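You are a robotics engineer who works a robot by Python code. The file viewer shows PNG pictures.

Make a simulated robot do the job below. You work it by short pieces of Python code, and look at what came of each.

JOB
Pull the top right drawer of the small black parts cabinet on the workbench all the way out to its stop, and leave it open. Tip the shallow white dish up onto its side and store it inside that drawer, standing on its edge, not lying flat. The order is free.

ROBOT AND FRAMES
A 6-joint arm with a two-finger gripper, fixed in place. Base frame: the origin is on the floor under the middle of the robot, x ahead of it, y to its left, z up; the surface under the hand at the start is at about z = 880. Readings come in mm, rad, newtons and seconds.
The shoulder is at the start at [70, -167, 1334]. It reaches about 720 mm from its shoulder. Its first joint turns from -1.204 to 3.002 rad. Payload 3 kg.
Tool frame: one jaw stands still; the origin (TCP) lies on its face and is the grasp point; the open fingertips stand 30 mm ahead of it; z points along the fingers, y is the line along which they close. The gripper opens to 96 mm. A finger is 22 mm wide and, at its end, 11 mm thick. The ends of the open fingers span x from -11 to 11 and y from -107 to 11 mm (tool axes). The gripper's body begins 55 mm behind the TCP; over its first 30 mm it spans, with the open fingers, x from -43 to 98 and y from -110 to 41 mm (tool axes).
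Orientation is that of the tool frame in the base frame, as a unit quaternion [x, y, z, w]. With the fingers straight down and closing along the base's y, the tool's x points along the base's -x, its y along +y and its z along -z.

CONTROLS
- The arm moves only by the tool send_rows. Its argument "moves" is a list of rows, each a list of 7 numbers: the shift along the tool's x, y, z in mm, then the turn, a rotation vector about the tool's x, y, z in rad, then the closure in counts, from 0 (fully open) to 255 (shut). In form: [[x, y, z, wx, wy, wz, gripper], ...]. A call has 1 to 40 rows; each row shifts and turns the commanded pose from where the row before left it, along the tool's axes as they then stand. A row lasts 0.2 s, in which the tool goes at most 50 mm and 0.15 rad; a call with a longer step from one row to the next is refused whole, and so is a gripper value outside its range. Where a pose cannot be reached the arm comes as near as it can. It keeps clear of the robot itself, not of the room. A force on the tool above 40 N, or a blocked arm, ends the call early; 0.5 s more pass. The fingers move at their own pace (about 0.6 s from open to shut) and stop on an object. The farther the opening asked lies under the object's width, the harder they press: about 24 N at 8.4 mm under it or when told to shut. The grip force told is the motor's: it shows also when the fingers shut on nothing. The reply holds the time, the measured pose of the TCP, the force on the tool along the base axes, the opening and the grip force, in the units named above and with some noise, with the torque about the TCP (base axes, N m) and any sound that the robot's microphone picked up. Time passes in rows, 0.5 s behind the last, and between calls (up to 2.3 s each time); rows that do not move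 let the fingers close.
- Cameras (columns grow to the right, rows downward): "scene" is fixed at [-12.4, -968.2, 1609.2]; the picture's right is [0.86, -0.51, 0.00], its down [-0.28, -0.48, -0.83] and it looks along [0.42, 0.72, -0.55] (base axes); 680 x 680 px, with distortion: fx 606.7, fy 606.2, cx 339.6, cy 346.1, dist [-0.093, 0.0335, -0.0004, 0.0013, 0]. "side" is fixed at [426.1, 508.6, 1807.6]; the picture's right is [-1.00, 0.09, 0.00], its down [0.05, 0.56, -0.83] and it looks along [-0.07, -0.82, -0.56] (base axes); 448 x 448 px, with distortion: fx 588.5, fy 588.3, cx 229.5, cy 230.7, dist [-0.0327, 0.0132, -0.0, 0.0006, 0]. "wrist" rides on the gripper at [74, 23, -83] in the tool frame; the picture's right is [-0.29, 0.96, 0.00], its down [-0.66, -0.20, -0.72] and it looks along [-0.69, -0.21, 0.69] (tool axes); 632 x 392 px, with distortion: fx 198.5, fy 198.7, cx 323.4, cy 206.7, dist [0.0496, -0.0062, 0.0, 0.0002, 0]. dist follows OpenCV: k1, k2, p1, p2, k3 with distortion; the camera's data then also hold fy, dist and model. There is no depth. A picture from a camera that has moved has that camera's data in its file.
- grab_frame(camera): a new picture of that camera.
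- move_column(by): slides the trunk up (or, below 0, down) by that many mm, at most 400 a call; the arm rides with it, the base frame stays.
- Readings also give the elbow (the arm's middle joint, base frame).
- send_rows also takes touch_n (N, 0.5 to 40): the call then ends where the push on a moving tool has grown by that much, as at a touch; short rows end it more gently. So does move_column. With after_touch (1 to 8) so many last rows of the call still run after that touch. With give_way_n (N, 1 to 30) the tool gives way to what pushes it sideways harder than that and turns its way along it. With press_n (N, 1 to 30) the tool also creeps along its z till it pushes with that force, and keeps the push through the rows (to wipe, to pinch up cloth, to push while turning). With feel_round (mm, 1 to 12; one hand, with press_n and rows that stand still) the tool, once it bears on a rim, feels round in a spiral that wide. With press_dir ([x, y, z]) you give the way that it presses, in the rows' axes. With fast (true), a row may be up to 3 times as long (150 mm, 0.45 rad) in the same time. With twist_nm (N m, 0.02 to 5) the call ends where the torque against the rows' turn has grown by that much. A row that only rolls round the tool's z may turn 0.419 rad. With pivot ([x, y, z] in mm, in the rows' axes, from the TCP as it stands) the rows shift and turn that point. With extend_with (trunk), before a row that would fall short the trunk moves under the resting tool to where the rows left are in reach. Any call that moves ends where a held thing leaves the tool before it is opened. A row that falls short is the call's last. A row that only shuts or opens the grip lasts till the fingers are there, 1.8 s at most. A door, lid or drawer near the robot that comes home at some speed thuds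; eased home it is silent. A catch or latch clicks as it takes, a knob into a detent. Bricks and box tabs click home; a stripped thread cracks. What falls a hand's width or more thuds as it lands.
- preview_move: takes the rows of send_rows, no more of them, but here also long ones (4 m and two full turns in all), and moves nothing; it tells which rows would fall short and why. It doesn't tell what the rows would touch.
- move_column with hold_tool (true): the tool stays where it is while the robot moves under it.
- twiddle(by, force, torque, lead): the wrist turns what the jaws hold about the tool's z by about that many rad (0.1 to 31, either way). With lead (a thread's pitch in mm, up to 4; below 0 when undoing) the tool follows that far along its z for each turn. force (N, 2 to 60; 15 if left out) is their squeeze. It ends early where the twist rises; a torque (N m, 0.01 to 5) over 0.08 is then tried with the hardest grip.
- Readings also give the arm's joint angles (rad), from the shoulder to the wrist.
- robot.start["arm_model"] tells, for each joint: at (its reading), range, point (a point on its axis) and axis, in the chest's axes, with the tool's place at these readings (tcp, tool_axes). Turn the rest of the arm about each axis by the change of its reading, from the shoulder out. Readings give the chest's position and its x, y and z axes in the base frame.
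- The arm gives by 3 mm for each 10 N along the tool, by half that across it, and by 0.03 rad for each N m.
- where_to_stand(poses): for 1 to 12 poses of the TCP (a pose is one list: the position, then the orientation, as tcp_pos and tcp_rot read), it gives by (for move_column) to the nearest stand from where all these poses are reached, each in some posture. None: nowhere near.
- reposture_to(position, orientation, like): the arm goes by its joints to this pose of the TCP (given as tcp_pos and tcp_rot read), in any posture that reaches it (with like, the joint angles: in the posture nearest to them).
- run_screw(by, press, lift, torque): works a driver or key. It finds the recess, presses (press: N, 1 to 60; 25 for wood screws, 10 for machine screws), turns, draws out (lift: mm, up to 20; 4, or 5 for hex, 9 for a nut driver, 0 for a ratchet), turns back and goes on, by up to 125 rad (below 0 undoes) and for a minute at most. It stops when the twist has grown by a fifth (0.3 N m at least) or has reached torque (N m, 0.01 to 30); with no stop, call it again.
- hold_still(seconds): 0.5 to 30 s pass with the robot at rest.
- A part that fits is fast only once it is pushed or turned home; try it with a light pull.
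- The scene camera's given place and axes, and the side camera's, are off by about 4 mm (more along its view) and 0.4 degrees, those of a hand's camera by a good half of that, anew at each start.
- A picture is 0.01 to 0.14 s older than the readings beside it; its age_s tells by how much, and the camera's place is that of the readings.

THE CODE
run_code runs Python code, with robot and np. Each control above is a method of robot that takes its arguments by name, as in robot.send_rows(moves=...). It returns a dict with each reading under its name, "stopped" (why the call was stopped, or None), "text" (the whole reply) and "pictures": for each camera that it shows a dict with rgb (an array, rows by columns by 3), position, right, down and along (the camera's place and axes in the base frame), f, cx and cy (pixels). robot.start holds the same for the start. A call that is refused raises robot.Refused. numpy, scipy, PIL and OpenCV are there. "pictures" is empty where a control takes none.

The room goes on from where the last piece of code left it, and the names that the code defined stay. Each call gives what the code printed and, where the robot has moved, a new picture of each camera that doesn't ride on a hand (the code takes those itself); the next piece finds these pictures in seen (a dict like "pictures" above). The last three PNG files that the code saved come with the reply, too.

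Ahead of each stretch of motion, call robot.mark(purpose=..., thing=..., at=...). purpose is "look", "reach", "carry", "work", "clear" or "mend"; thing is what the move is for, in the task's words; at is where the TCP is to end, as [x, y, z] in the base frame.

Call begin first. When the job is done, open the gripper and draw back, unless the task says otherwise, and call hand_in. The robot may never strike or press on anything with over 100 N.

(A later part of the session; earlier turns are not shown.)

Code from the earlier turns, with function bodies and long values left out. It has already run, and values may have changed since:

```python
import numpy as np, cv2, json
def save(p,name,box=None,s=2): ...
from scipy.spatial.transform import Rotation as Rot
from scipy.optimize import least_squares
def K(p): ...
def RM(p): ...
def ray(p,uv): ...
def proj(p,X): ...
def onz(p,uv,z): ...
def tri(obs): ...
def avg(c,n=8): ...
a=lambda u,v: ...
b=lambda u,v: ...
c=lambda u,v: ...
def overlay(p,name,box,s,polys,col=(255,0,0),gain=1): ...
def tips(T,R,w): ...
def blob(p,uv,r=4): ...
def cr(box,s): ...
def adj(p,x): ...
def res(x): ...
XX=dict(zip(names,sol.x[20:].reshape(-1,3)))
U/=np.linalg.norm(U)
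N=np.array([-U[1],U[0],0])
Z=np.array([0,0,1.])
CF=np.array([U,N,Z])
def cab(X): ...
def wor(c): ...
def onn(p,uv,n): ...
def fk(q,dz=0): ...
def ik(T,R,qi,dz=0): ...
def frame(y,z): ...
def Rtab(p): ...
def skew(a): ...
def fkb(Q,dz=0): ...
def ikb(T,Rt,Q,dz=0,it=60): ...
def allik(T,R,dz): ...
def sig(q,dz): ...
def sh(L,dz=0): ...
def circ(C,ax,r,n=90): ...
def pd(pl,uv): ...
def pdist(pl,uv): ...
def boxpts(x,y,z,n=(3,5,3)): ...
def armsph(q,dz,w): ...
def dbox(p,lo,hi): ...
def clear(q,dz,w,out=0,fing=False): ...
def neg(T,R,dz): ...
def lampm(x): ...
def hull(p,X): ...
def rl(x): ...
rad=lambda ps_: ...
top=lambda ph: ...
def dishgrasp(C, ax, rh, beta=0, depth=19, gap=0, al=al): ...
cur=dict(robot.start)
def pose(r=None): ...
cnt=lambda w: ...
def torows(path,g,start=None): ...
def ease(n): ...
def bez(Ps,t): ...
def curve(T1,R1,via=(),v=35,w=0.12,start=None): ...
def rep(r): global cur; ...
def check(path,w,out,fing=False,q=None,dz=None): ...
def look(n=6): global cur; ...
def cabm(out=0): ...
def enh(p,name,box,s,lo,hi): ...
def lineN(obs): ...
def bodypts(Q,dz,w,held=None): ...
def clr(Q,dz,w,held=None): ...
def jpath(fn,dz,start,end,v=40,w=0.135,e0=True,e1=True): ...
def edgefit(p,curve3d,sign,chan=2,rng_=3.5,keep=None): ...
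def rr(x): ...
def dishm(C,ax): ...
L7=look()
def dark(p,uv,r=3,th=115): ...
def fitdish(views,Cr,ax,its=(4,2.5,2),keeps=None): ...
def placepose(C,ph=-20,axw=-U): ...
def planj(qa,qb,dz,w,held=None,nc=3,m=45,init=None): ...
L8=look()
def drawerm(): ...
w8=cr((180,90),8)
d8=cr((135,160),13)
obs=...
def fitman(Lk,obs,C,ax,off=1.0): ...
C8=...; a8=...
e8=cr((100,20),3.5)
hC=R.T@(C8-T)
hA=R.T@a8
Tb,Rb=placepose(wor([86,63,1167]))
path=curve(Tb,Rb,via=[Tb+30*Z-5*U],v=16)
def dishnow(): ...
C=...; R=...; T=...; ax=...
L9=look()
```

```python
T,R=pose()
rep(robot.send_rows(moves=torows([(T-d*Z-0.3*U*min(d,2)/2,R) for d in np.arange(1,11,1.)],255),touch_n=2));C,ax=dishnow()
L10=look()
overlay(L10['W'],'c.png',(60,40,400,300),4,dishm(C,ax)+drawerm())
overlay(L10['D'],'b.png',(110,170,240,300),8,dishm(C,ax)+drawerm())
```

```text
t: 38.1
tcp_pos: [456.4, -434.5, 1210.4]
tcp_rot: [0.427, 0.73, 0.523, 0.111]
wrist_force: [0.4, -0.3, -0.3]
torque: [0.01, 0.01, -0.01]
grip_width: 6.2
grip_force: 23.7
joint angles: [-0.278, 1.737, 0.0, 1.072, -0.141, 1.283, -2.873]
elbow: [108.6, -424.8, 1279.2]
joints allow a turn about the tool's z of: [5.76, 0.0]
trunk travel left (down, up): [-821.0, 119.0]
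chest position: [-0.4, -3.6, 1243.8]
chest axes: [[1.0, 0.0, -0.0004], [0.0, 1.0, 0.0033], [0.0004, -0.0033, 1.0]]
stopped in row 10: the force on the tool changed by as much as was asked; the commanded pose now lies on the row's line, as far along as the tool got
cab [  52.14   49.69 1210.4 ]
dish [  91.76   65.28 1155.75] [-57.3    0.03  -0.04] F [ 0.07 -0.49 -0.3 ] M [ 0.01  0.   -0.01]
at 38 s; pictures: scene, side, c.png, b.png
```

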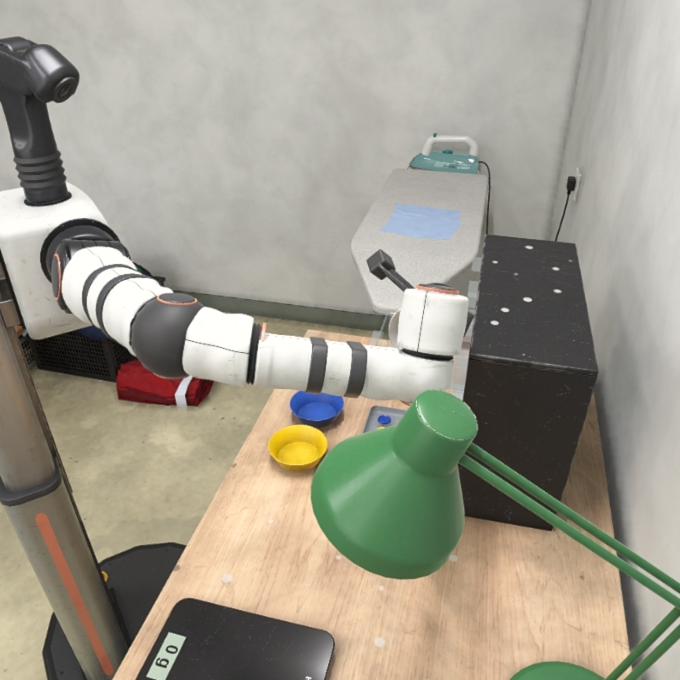

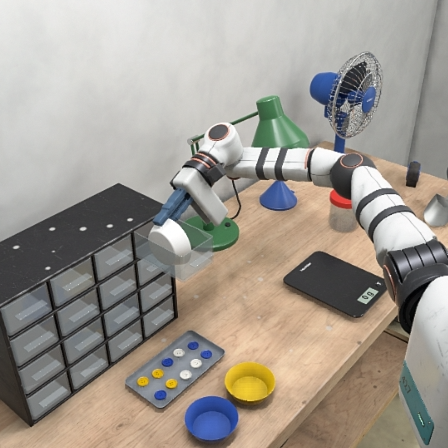

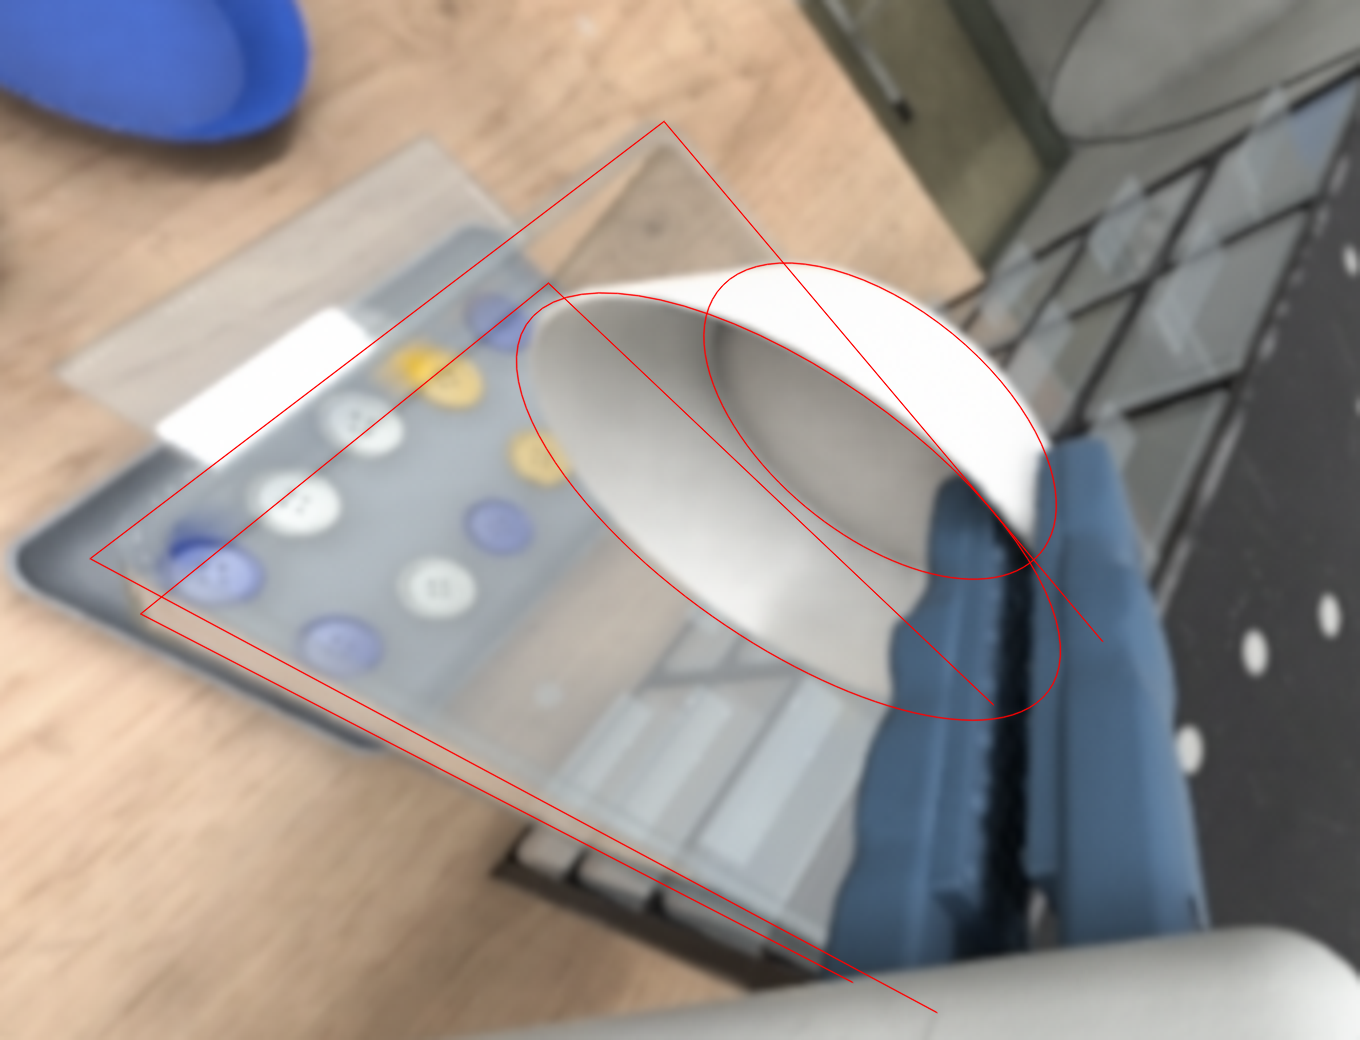

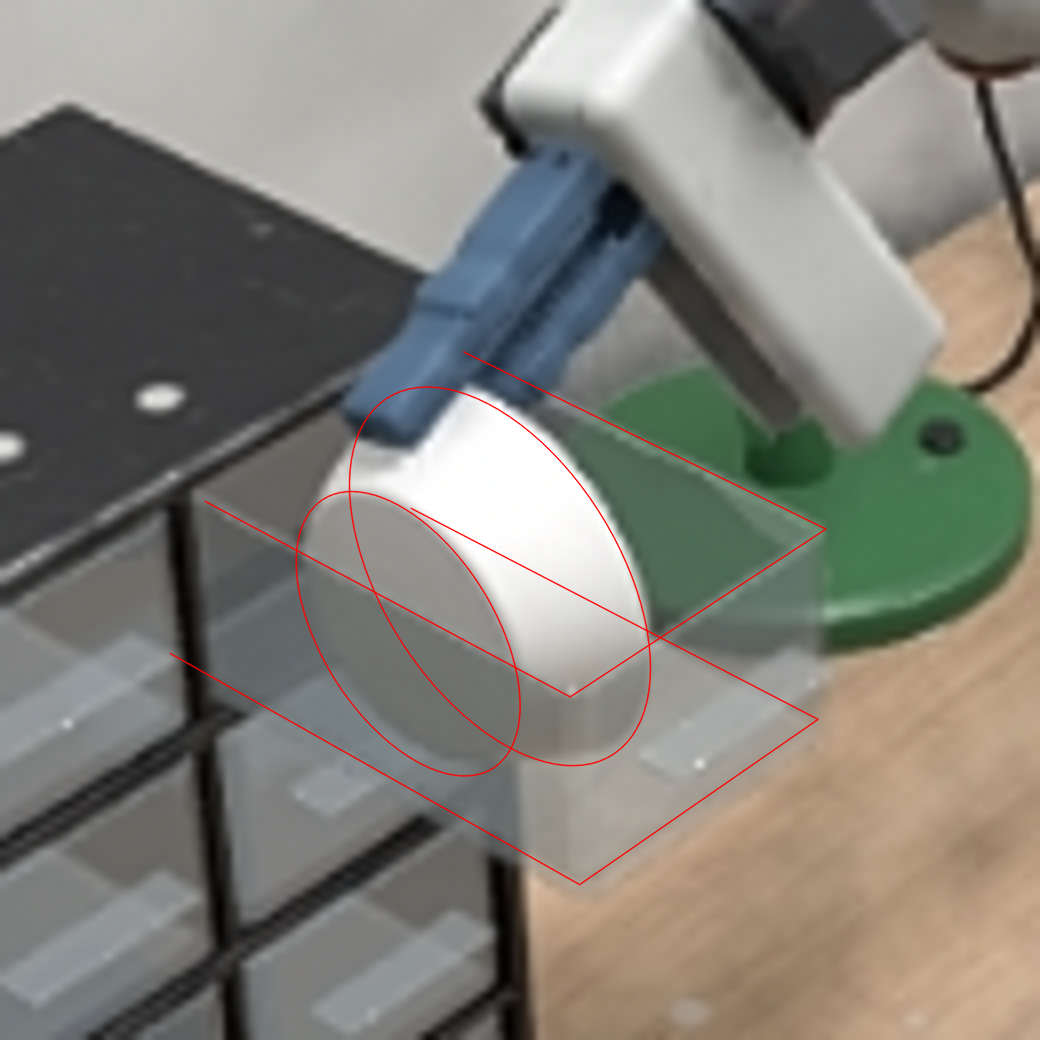

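```python
T,R=pose()
pw=[(T+2.5*R[:,1]-2*R[:,2],R),(T+4*R[:,1]-10*R[:,2],R),(T+5*R[:,1]-20*R[:,2],R),(T+5*R[:,1]-29*R[:,2]+6*Z,R)]
Te=pw[-1][0]+100*Z-15*U+5*N
pw+=[(pw[-1][0]*(1-t)+Te*t,R) for t in [.15,.4,.67,.89,1]]
check(pw,17,124,True);print(robot.preview_move(moves=torows(pw,cnt(17)))['text'])
robot.mark(purpose='clear',thing='shallow white dish',at=Te.tolist())
rep(robot.send_rows(moves=[[0,0,0,0,0,0,cnt(17)]]))
L11=look()
overlay(L11['W'],'c.png',(60,40,400,300),4,dishm(C,ax)+drawerm())
overlay(L11['D'],'b.png',(110,170,240,300),8,dishm(C,ax)+drawerm())
```

```text
-0.32 1.76 1.04 -0.09 1.30 -2.90 e0.0 s-0.14 {'cab': (28, 'body'), 'drawer': (2, 'finger'), 'lamp': (43, 'wrist'), 'bench': (257, 'body')}
-0.31 1.76 1.02 -0.10 1.33 -2.89 e0.0 s-0.14 {'cab': (35, 'body'), 'drawer': (7, 'finger'), 'lamp': (37, 'wrist'), 'bench': (262, 'body')}
-0.29 1.76 0.98 -0.11 1.37 -2.88 e0.0 s-0.14 {'cab': (43, 'body'), 'drawer': (12, 'finger'), 'lamp': (30, 'wrist'), 'bench': (267, 'body')}
-0.28 1.76 0.95 -0.12 1.41 -2.87 e0.0 s-0.14 {'cab': (48, 'finger'), 'drawer': (22, 'finger'), 'lamp': (27, 'wrist'), 'bench': (277, 'body')}
-0.26 1.79 0.93 -0.11 1.44 -2.85 e0.0 s-0.14 {'cab': (55, 'finger'), 'drawer': (37, 'finger'), 'lamp': (32, 'wrist'), 'bench': (292, 'body')}
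-0.25 1.83 0.88 -0.08 1.48 -2.82 e0.0 s-0.15 {'cab': (72, 'finger'), 'drawer': (62, 'finger'), 'lamp': (42, 'wrist'), 'bench': (317, 'body')}
-0.27 1.89 0.82 -0.03 1.54 -2.80 e0.0 s-0.16 {'cab': (94, 'finger'), 'drawer': (89, 'finger'), 'lamp': (50, 'wrist'), 'bench': (331, 'upper')}
-0.30 1.94 0.76 0.03 1.60 -2.78 e0.0 s-0.15 {'cab': (114, 'finger'), 'drawer': (111, 'finger'), 'lamp': (51, 'wrist'), 'bench': (334, 'upper')}
-0.32 1.97 0.72 0.06 1.63 -2.77 e0.0 s-0.15 {'cab': (124, 'finger'), 'drawer': (122, 'finger'), 'lamp': (53, 'wrist'), 'bench': (336, 'upper')}
every row is in reach
t: 39.1
tcp_pos: [456.3, -434.0, 1210.5]
tcp_rot: [0.426, 0.729, 0.523, 0.112]
wrist_force: [0.2, -0.4, 2.0]
mean force: [0.19, 0.23, 0.78]
torque: [0.06, -0.02, -0.03]
grip_width: 16.9
grip_force: 0.1
joint angles: [-0.279, 1.737, 0.0, 1.073, -0.136, 1.281, -2.875]
elbow: [108.6, -424.8, 1279.2]
joints allow a turn about the tool's z of: [5.76, 0.0]
trunk travel left (down, up): [-821.0, 119.0]
chest position: [-0.7, -3.2, 1243.8]
chest axes: [[1.0, 0.0, -0.0001], [0.0, 1.0, 0.0029], [0.0001, -0.0029, 1.0]]
cab [  52.42   50.12 1210.5 ]
at 39 s; pictures: scene, side, c.png, b.png
```

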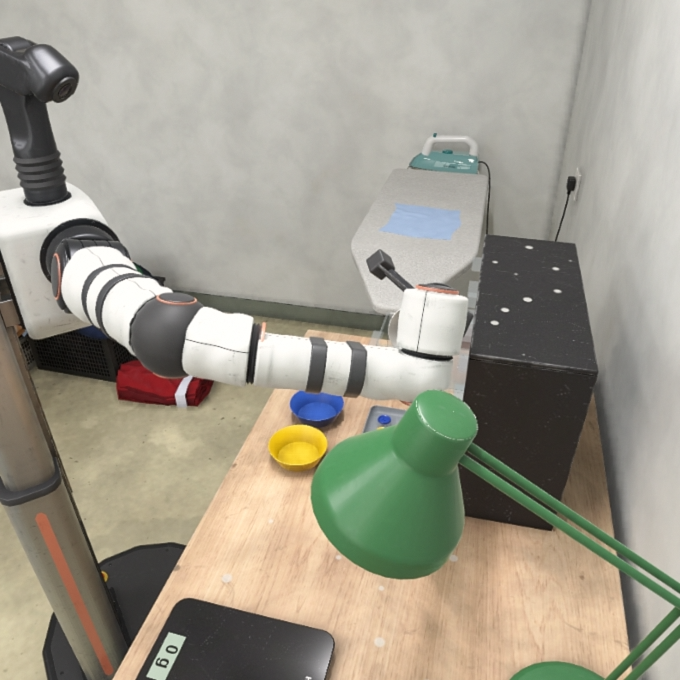

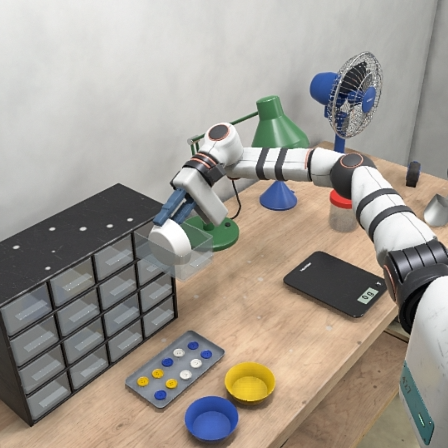

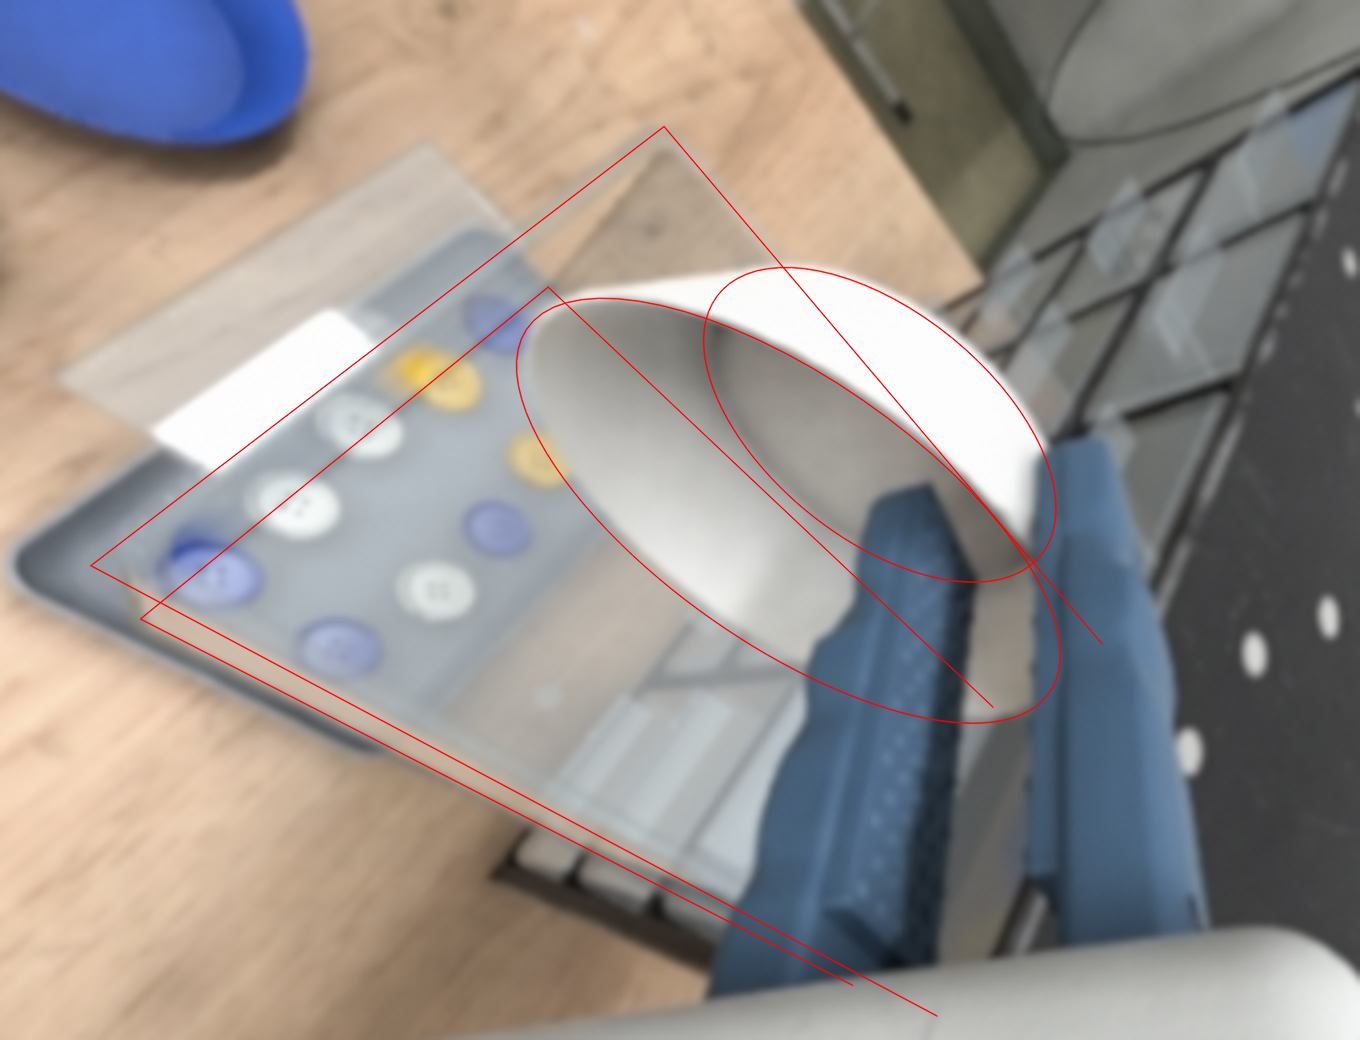

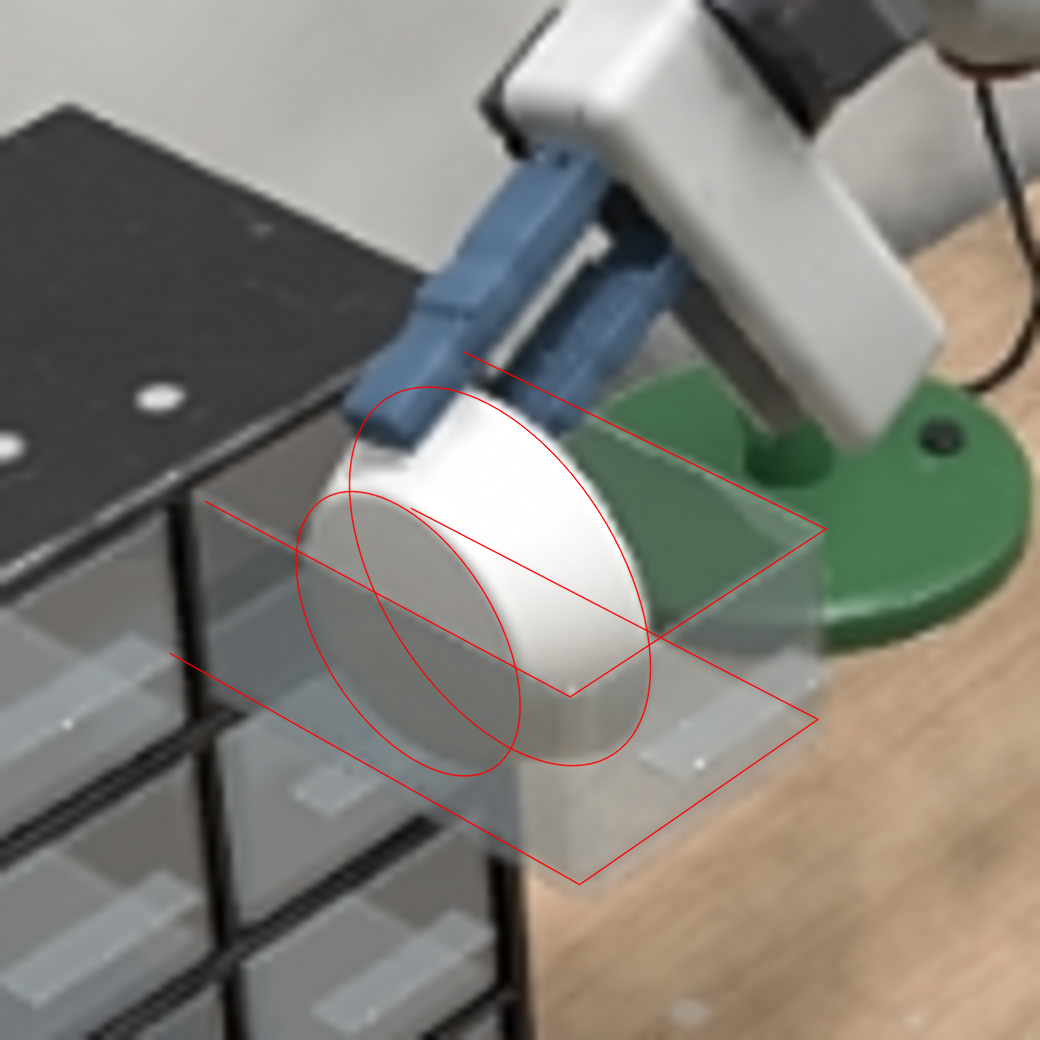

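```python
T,R=pose()
pw=[(T+2*R[:,1],R),(T+4*R[:,1]-3*R[:,2],R),(T+5*R[:,1]-11*R[:,2],R),(T+5*R[:,1]-20*R[:,2],R),(T+5*R[:,1]-29*R[:,2]+6*Z,R)]
Te=pw[-1][0]+130*Z-10*U+8*N
pw+=[(pw[-1][0]*(1-t)+Te*t,R) for t in [.12,.33,.56,.78,.93,1]]
gs=[cnt(17)]*7+[cnt(40),cnt(65),0,0]
pv=robot.preview_move(moves=torows(pw,gs))['text'];print(pv)
if 'every row' in pv:
    robot.mark(purpose='clear',thing='shallow white dish',at=Te.tolist())
    rep(robot.send_rows(moves=torows(pw,gs)))
L12=look()
overlay(L12['W'],'c.png',(60,20,400,280),4,dishm(C,ax)+drawerm())
overlay(L12['D'],'b.png',(110,170,240,300),8,dishm(C,ax)+drawerm())
overlay(L12['S'],'a.png',(340,250,520,410),6,dishm(C,ax)+drawerm())
```

```text
every row is in reach
t: 41.9
tcp_pos: [429.3, -455.0, 1363.3]
tcp_rot: [0.426, 0.729, 0.525, 0.107]
wrist_force: [0.7, 0.0, -0.1]
torque: [0.01, -0.02, -0.02]
grip_width: 96.1
grip_force: 0.2
joint angles: [-0.361, 2.047, 0.0, 0.649, 0.143, 1.682, -2.728]
elbow: [138.9, -398.3, 1346.1]
joints allow a turn about the tool's z of: [5.585, -0.175]
trunk travel left (down, up): [-821.0, 119.0]
chest position: [-0.4, -3.5, 1243.8]
chest axes: [[1.0, 0.0, -0.0004], [0.0, 1.0, 0.0031], [0.0004, -0.0031, 1.0]]
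cab [  18.47   54.28 1363.3 ]
at 42 s; pictures: scene, side, c.png, b.png, a.png
```

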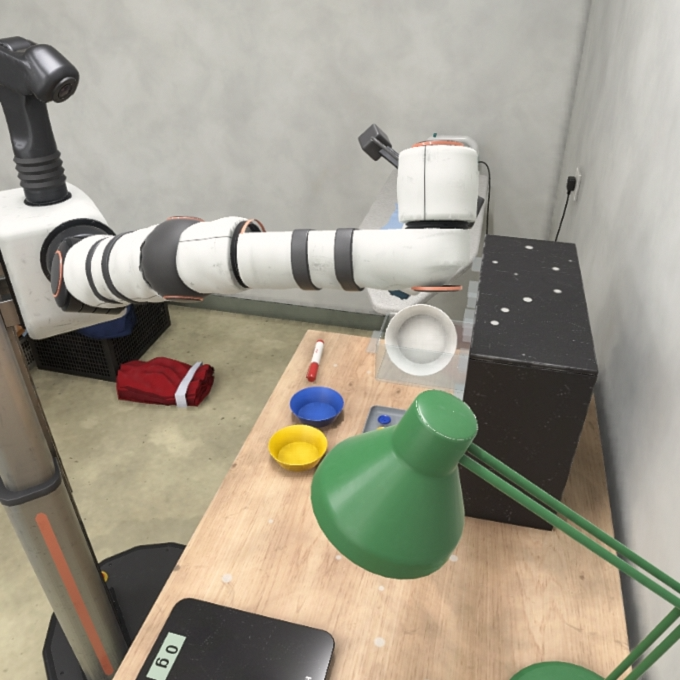

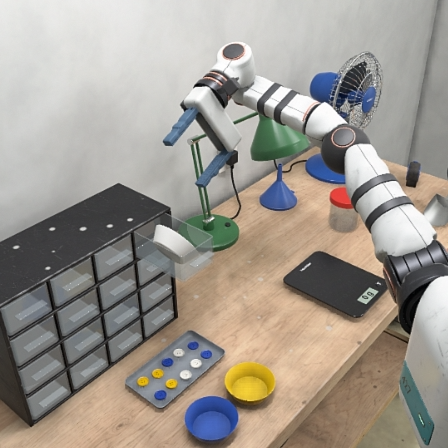

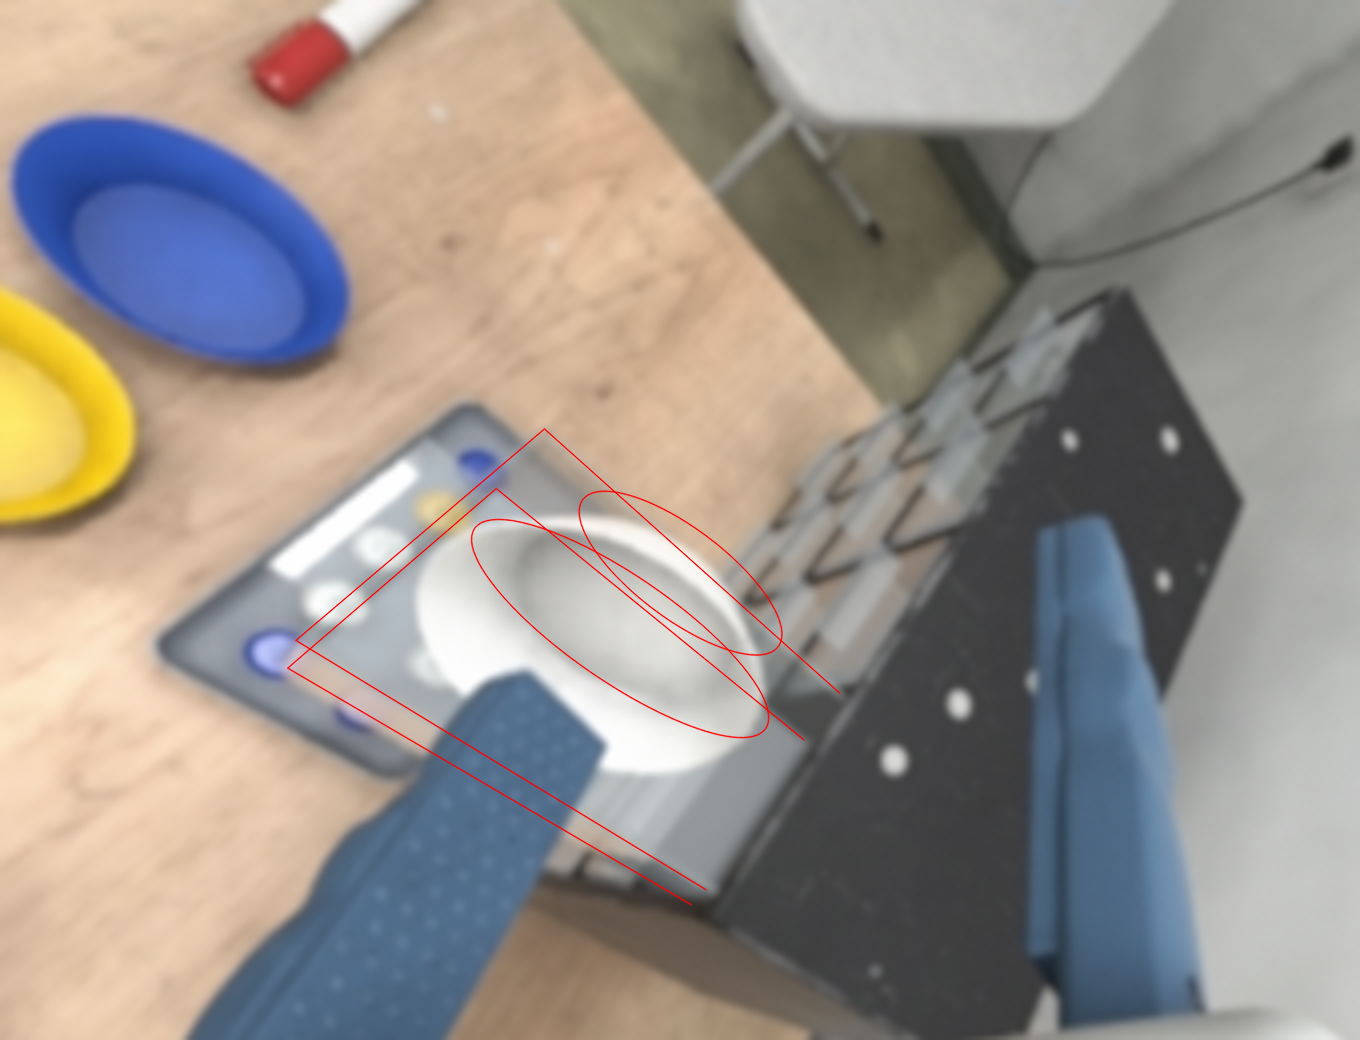

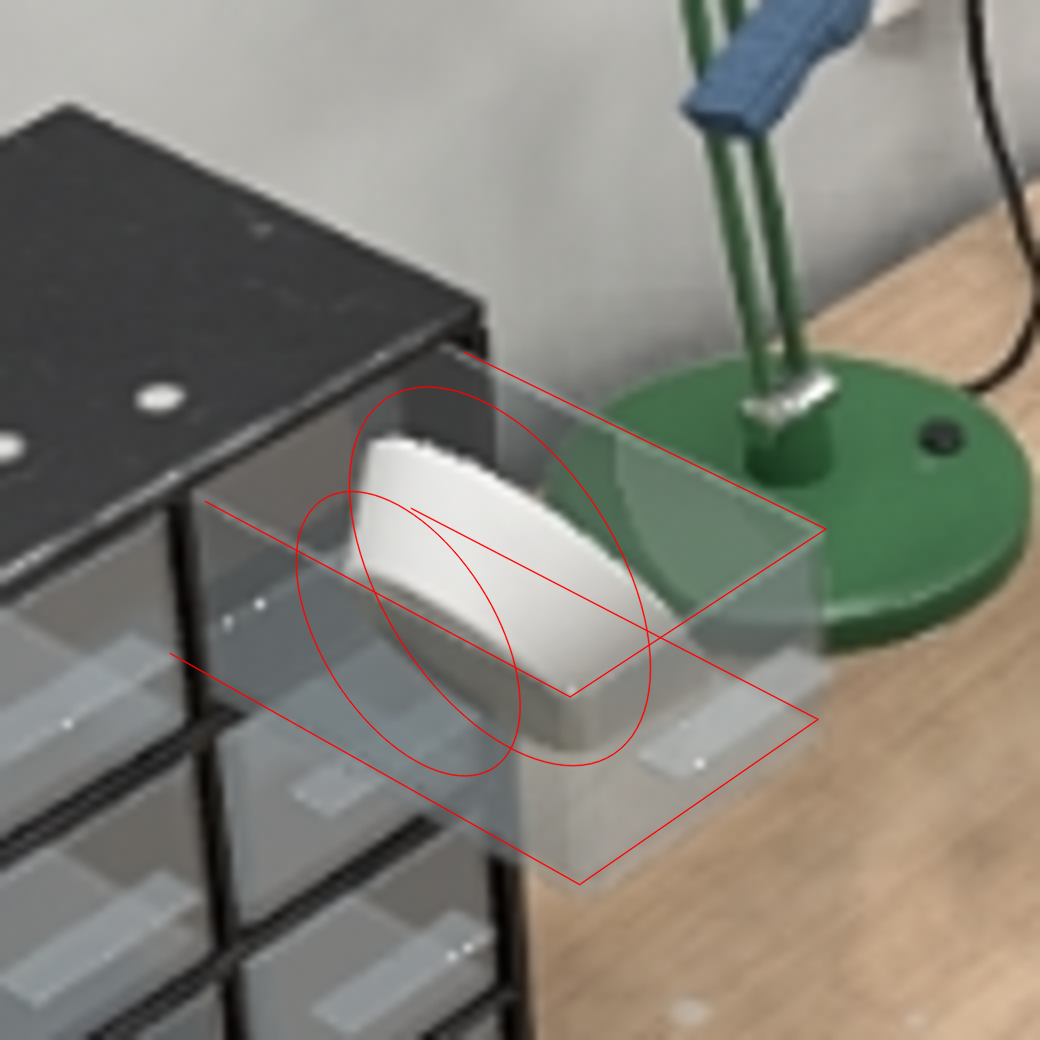

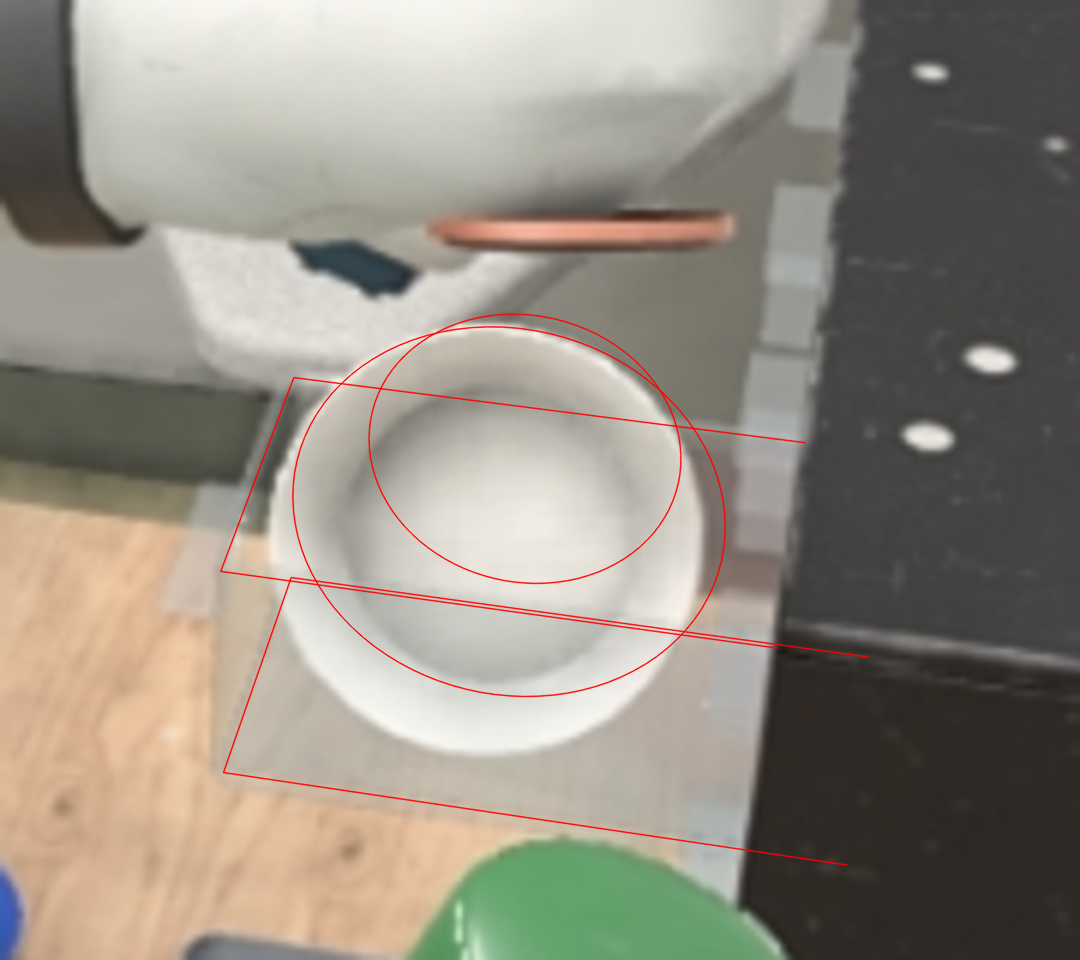

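```python
L13=look()
print('diff',np.abs(L13['S']['rgb']-L12['S']['rgb'])[295:385,375:465].max())
th=np.radians(33);axg=-np.cos(th)*U+np.sin(th)*Z
s12=cr((340,250),6);w12=cr((60,20),4);d12=cr((110,170),8)
obs=[('S','r',s12(*q)) for q in [(490,321),(620,365),(702,530),(640,690),(490,755),(340,690),(268,540),(330,385)]]+[('W','r',w12(*q)) for q in [(417,600),(440,545),(450,680),(640,773),(730,750),(767,690)]]+[('D','r',d12(*q)) for q in [(400,435),(480,462),(570,525),(650,595)]]
C12,a12=fitman(L12,obs,wor([80,68,1135]),axg);print(cab(C12),CF@a12,np.degrees(np.arcsin(a12[2])))
for Lk in (L12,L13):
    Cr,a_=fitdish([Lk['W'],Lk['S']],C12+29.5*a12,a12,its=(3,2,2));print(cab(Cr),CF@a_,np.degrees(np.arcsin(a_[2])))
def dishm(C,ax): return [circ(C+29.3*np.array(ax),ax,50.3),circ(C,ax,37.2)]
for k_ in dishm(C12,a12): print(cab(k_).min(0),cab(k_).max(0))
overlay(L13['W'],'c.png',(110,100,290,260),7,dishm(C12,a12)+drawerm())
overlay(L13['D'],'b.png',(110,170,240,300),8,dishm(C12,a12)+drawerm())
overlay(L13['S'],'a.png',(340,250,520,410),6,dishm(C12,a12)+drawerm())
```

```text
diff 2.0
rms 1.0825374184726686 [ 0.65 -0.32 29.5  37.3 ]
[  77.59   68.26 1141.38] [-0.87 -0.    0.49] 29.471489898082613
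n [43, 59] med 0.2518120333177201
[  53.72   69.39 1154.25] [-0.83  0.06  0.55] 33.40399912375007
n [43, 59] med 0.2723938379093982
[  53.73   69.4  1154.22] [-0.83  0.06  0.55] 33.47024586947942
[  27.33   17.88 1112.01] [  76.82  118.46 1199.58]
[  59.29   31.07 1109.  ] [  95.89  105.45 1173.76]
at 42 s; pictures: c.png, b.png, a.png
```

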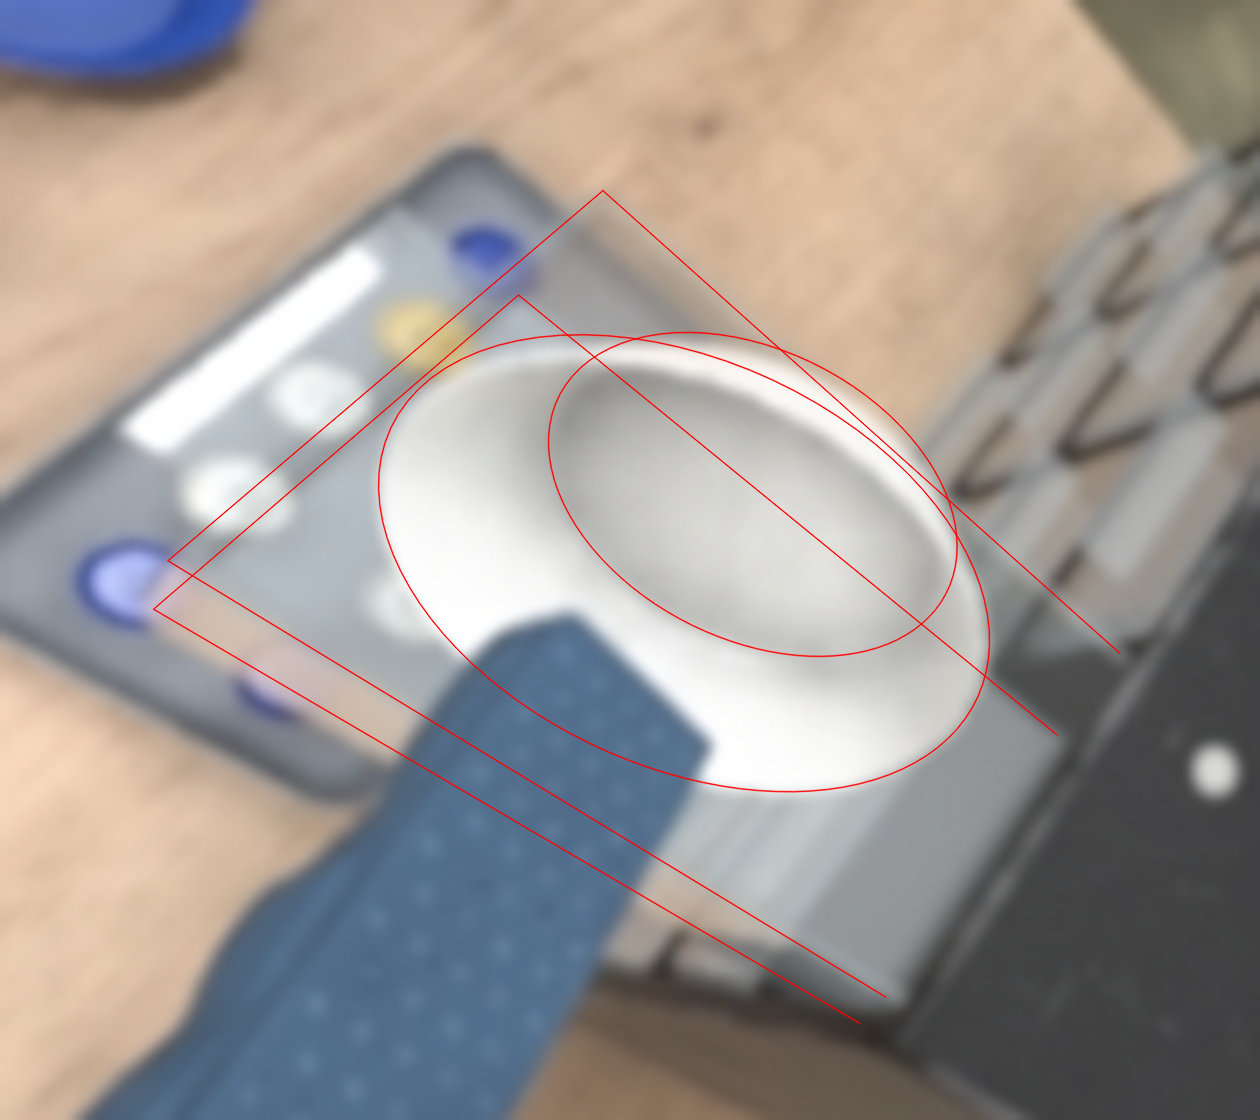

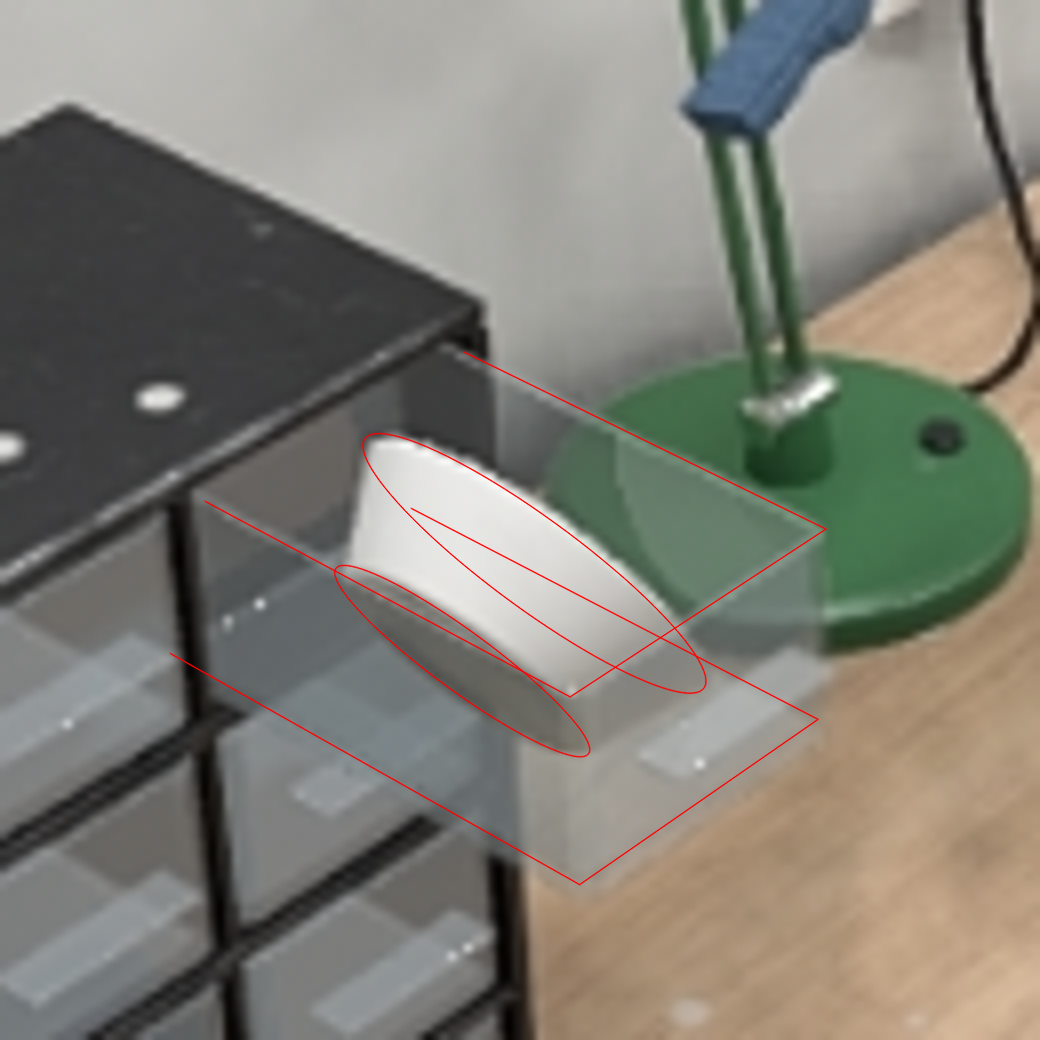

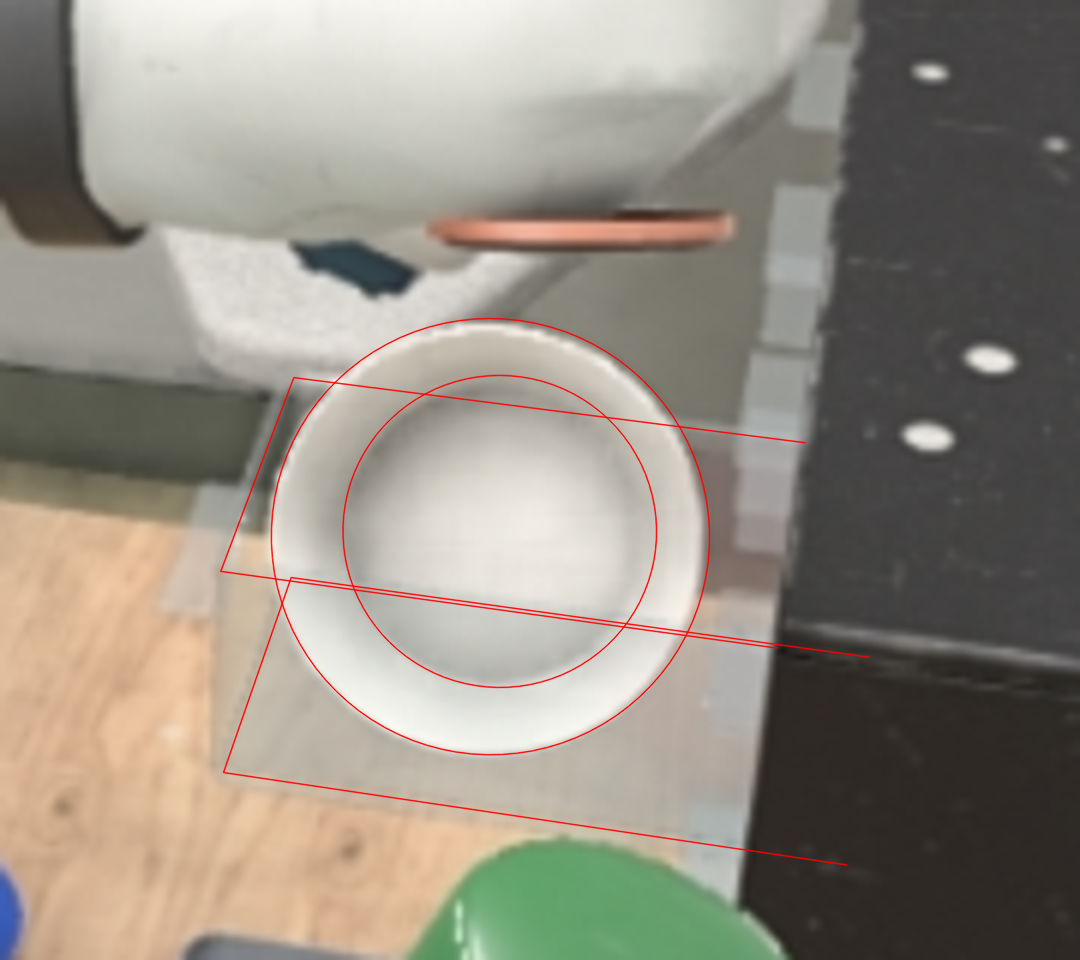

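```python
from scipy.optimize import linprog,brentq
from scipy.spatial import ConvexHull
HW=57.5;WID=85.5
def shape(th,ph,hc=10):
    th,ph=np.radians([th,ph]);ax=np.array([-np.cos(th)*np.cos(ph),-np.cos(th)*np.sin(ph),np.sin(th)])
    Pp=np.vstack([circ(29.3*ax,ax,50.3,360)[:-1],circ([0,0,0],ax,37.2,360)[:-1]]);lo=Pp[Pp[:,2].argmin()].copy()
    return Pp-lo,hc*ax-lo
def wallc(Pp,d,z0,z1):
    d=np.array(d,float);q=np.c_[Pp@d,Pp[:,2]];i=q[:,0].argmax()
    if z0<=q[i,1]<=z1: return Pp[i],-d
    zc=z1 if q[i,1]>z1 else z0;v=ConvexHull(q).vertices
    for i,j in zip(v,np.roll(v,-1)):
        if q[i,1]<=zc<q[j,1]:
            t=(zc-q[i,1])/(q[j,1]-q[i,1]);e=q[j]-q[i];e/=np.linalg.norm(e);return Pp[i]*(1-t)+Pp[j]*t,-e[1]*d+e[0]*Z
def minmu(cs,com):
    def feas(mu):
        cols=[]
        for p,n in cs:
            for f in circ(n,n,mu,16)[:-1]: cols.append(np.r_[f,np.cross(p-com,f)/50])
        return linprog(np.ones(len(cols)),A_eq=np.array(cols).T,b_eq=[0,0,1,0,0,0]).status==0
    lo,hi=0,1
    for i in range(7):
        mid=(lo+hi)/2
        if feas(mid): hi=mid
        else: lo=mid
    return hi
for th in [-28,-24,-21,-18,-15,-12,-8,-4,0.5,5,10,15,20,25,30]:
    fl=(np.zeros(3),Z);o=[]
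    Pp,com=shape(th,0);o.append(minmu([fl,wallc(Pp,[1,0,0],0,HW)],com))
    wd=lambda ph:(lambda Pp:wallc(Pp,[1,0,0],0,HW)[0][0]-wallc(Pp,[-1,0,0],0,HW)[0][0]-WID)(shape(th,ph)[0])
    pw_=brentq(wd,5,80)
    for sgn,third in [(1,([0,1,0],0,HW)),(-1,([0,-1,0],62,70))]:
        Pp,com=shape(th,sgn*pw_);o.append(minmu([fl,wallc(Pp,[1,0,0],0,HW),wallc(Pp,[-1,0,0],0,HW),wallc(Pp,*third)],com))
        for ph in [10,25,40]:
            Pp,com=shape(th,sgn*ph);o.append(minmu([fl,wallc(Pp,[1,0,0],0,HW),wallc(Pp,*third)],com))
    print(th,'par %.2f'%o[0],'wedge yaw %.0f'%pw_,'front',np.array(o[1:5]),'rail',np.array(o[5:]))
# planar slide, to see what friction fits the rest at 30 degrees
def planar(mu,hc=10,th0=1):
    I=25.**2;g=9810;dt=2e-4;th=np.radians(th0);v=np.zeros(3)
    def pts_(x,z,th):
        ax=np.array([-np.cos(th),np.sin(th)]);up=np.array([np.sin(th),np.cos(th)]);c_=np.array([x,z])
        return c_,ax,up,c_+(29.3-hc)*ax-50.3*up,c_-hc*ax-37.2*up
    c_,ax,up,rm,bs=pts_(0,0,th);z=-rm[1];x=-((np.array([0,HW])-bs-[0,z])@ax)/np.cos(th)
    for k_ in range(3000):
        c_,ax,up,rm,bs=pts_(x,z,th);wp=np.array([0,HW]);v[1]-=g*dt
        cs=[(rm,np.array([0,1.]),rm[1]),(bs,np.array([0,1.]),bs[1]),(wp,ax,-(wp-bs)@ax)];cs=[q for q in cs if q[2]<0.3];lam=np.zeros((len(cs),2));Mi=np.array([1,1,1/I])
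        Js=[[np.r_[d,(p-c_)[1]*d[0]-(p-c_)[0]*d[1]] for d in (n,np.array([n[1],-n[0]]))] for p,n,gp in cs]
        for it in range(12):
            for i,(Jn,Jt) in enumerate(Js):
                l=max(0,lam[i,0]-(Jn@v+max(cs[i][2],0)/dt)/(Jn*Mi@Jn));v+=Mi*Jn*(l-lam[i,0]);lam[i,0]=l
                l=np.clip(lam[i,1]-(Jt@v)/(Jt*Mi@Jt),-mu*l,mu*l);v+=Mi*Jt*(l-lam[i,1]);lam[i,1]=l
        x+=v[0]*dt;z+=v[1]*dt;th+=v[2]*dt
        if k_>100 and v[2]<1e-3: break
    return np.degrees(th)
print([(mu,round(planar(mu),1)) for mu in [0.15,0.2,0.25,0.3,0.33,0.36]],[(mu,round(planar(mu,th0=5),1)) for mu in [0.35,0.38]])
```

```text
-28 par 1.00 wedge yaw 44 front [0.41 0.95 1.   1.  ] rail [0.41 0.82 1.   0.88]
-24 par 1.00 wedge yaw 45 front [0.41 0.94 1.   1.  ] rail [0.41 0.8  1.   0.84]
-21 par 1.00 wedge yaw 46 front [0.01 0.97 1.   0.96] rail [0.39 0.8  1.   0.86]
-18 par 1.00 wedge yaw 47 front [0.06 0.22 0.08 0.12] rail [0.06 0.15 0.34 0.06]
-15 par 1.00 wedge yaw 48 front [0.12 0.23 0.33 0.12] rail [0.11 0.2  0.3  0.11]
-12 par 1.00 wedge yaw 48 front [0.17 0.32 0.33 0.17] rail [0.16 0.29 0.3  0.16]
-8 par 1.00 wedge yaw 49 front [0.23 0.34 0.34 0.24] rail [0.2  0.3  0.34 0.23]
-4 par 1.00 wedge yaw 49 front [0.28 0.39 0.38 0.3 ] rail [0.25 0.36 0.34 0.28]
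0.5 par 1.00 wedge yaw 49 front [0.32 0.38 0.39 0.36] rail [0.3  0.37 0.34 0.34]
5 par 1.00 wedge yaw 49 front [0.35 0.41 0.45 0.42] rail [0.33 0.38 0.39 0.4 ]
10 par 1.00 wedge yaw 49 front [0.38 0.49 0.49 0.48] rail [0.37 0.44 0.45 0.46]
15 par 1.00 wedge yaw 48 front [0.4  0.55 0.55 0.53] rail [0.4  0.5  0.51 0.52]
20 par 1.00 wedge yaw 46 front [0.39 0.59 0.56 0.58] rail [0.41 0.54 0.55 0.57]
25 par 1.00 wedge yaw 44 front [0.13 0.16 0.12 0.14] rail [0.12 0.2  0.12 0.12]
30 par 1.00 wedge yaw 41 front [0.17 0.16 0.17 0.2 ] rail [0.15 0.17 0.16 0.19]
[(0.15, np.float64(70.9)), (0.2, np.float64(59.2)), (0.25, np.float64(39.4)), (0.3, np.float64(29.7)), (0.33, np.float64(26.0)), (0.36, np.float64(1.0))] [(0.35, np.float64(25.2)), (0.38, np.float64(5.0))]
at 42 s; pictures: none, as the robot has not moved
```

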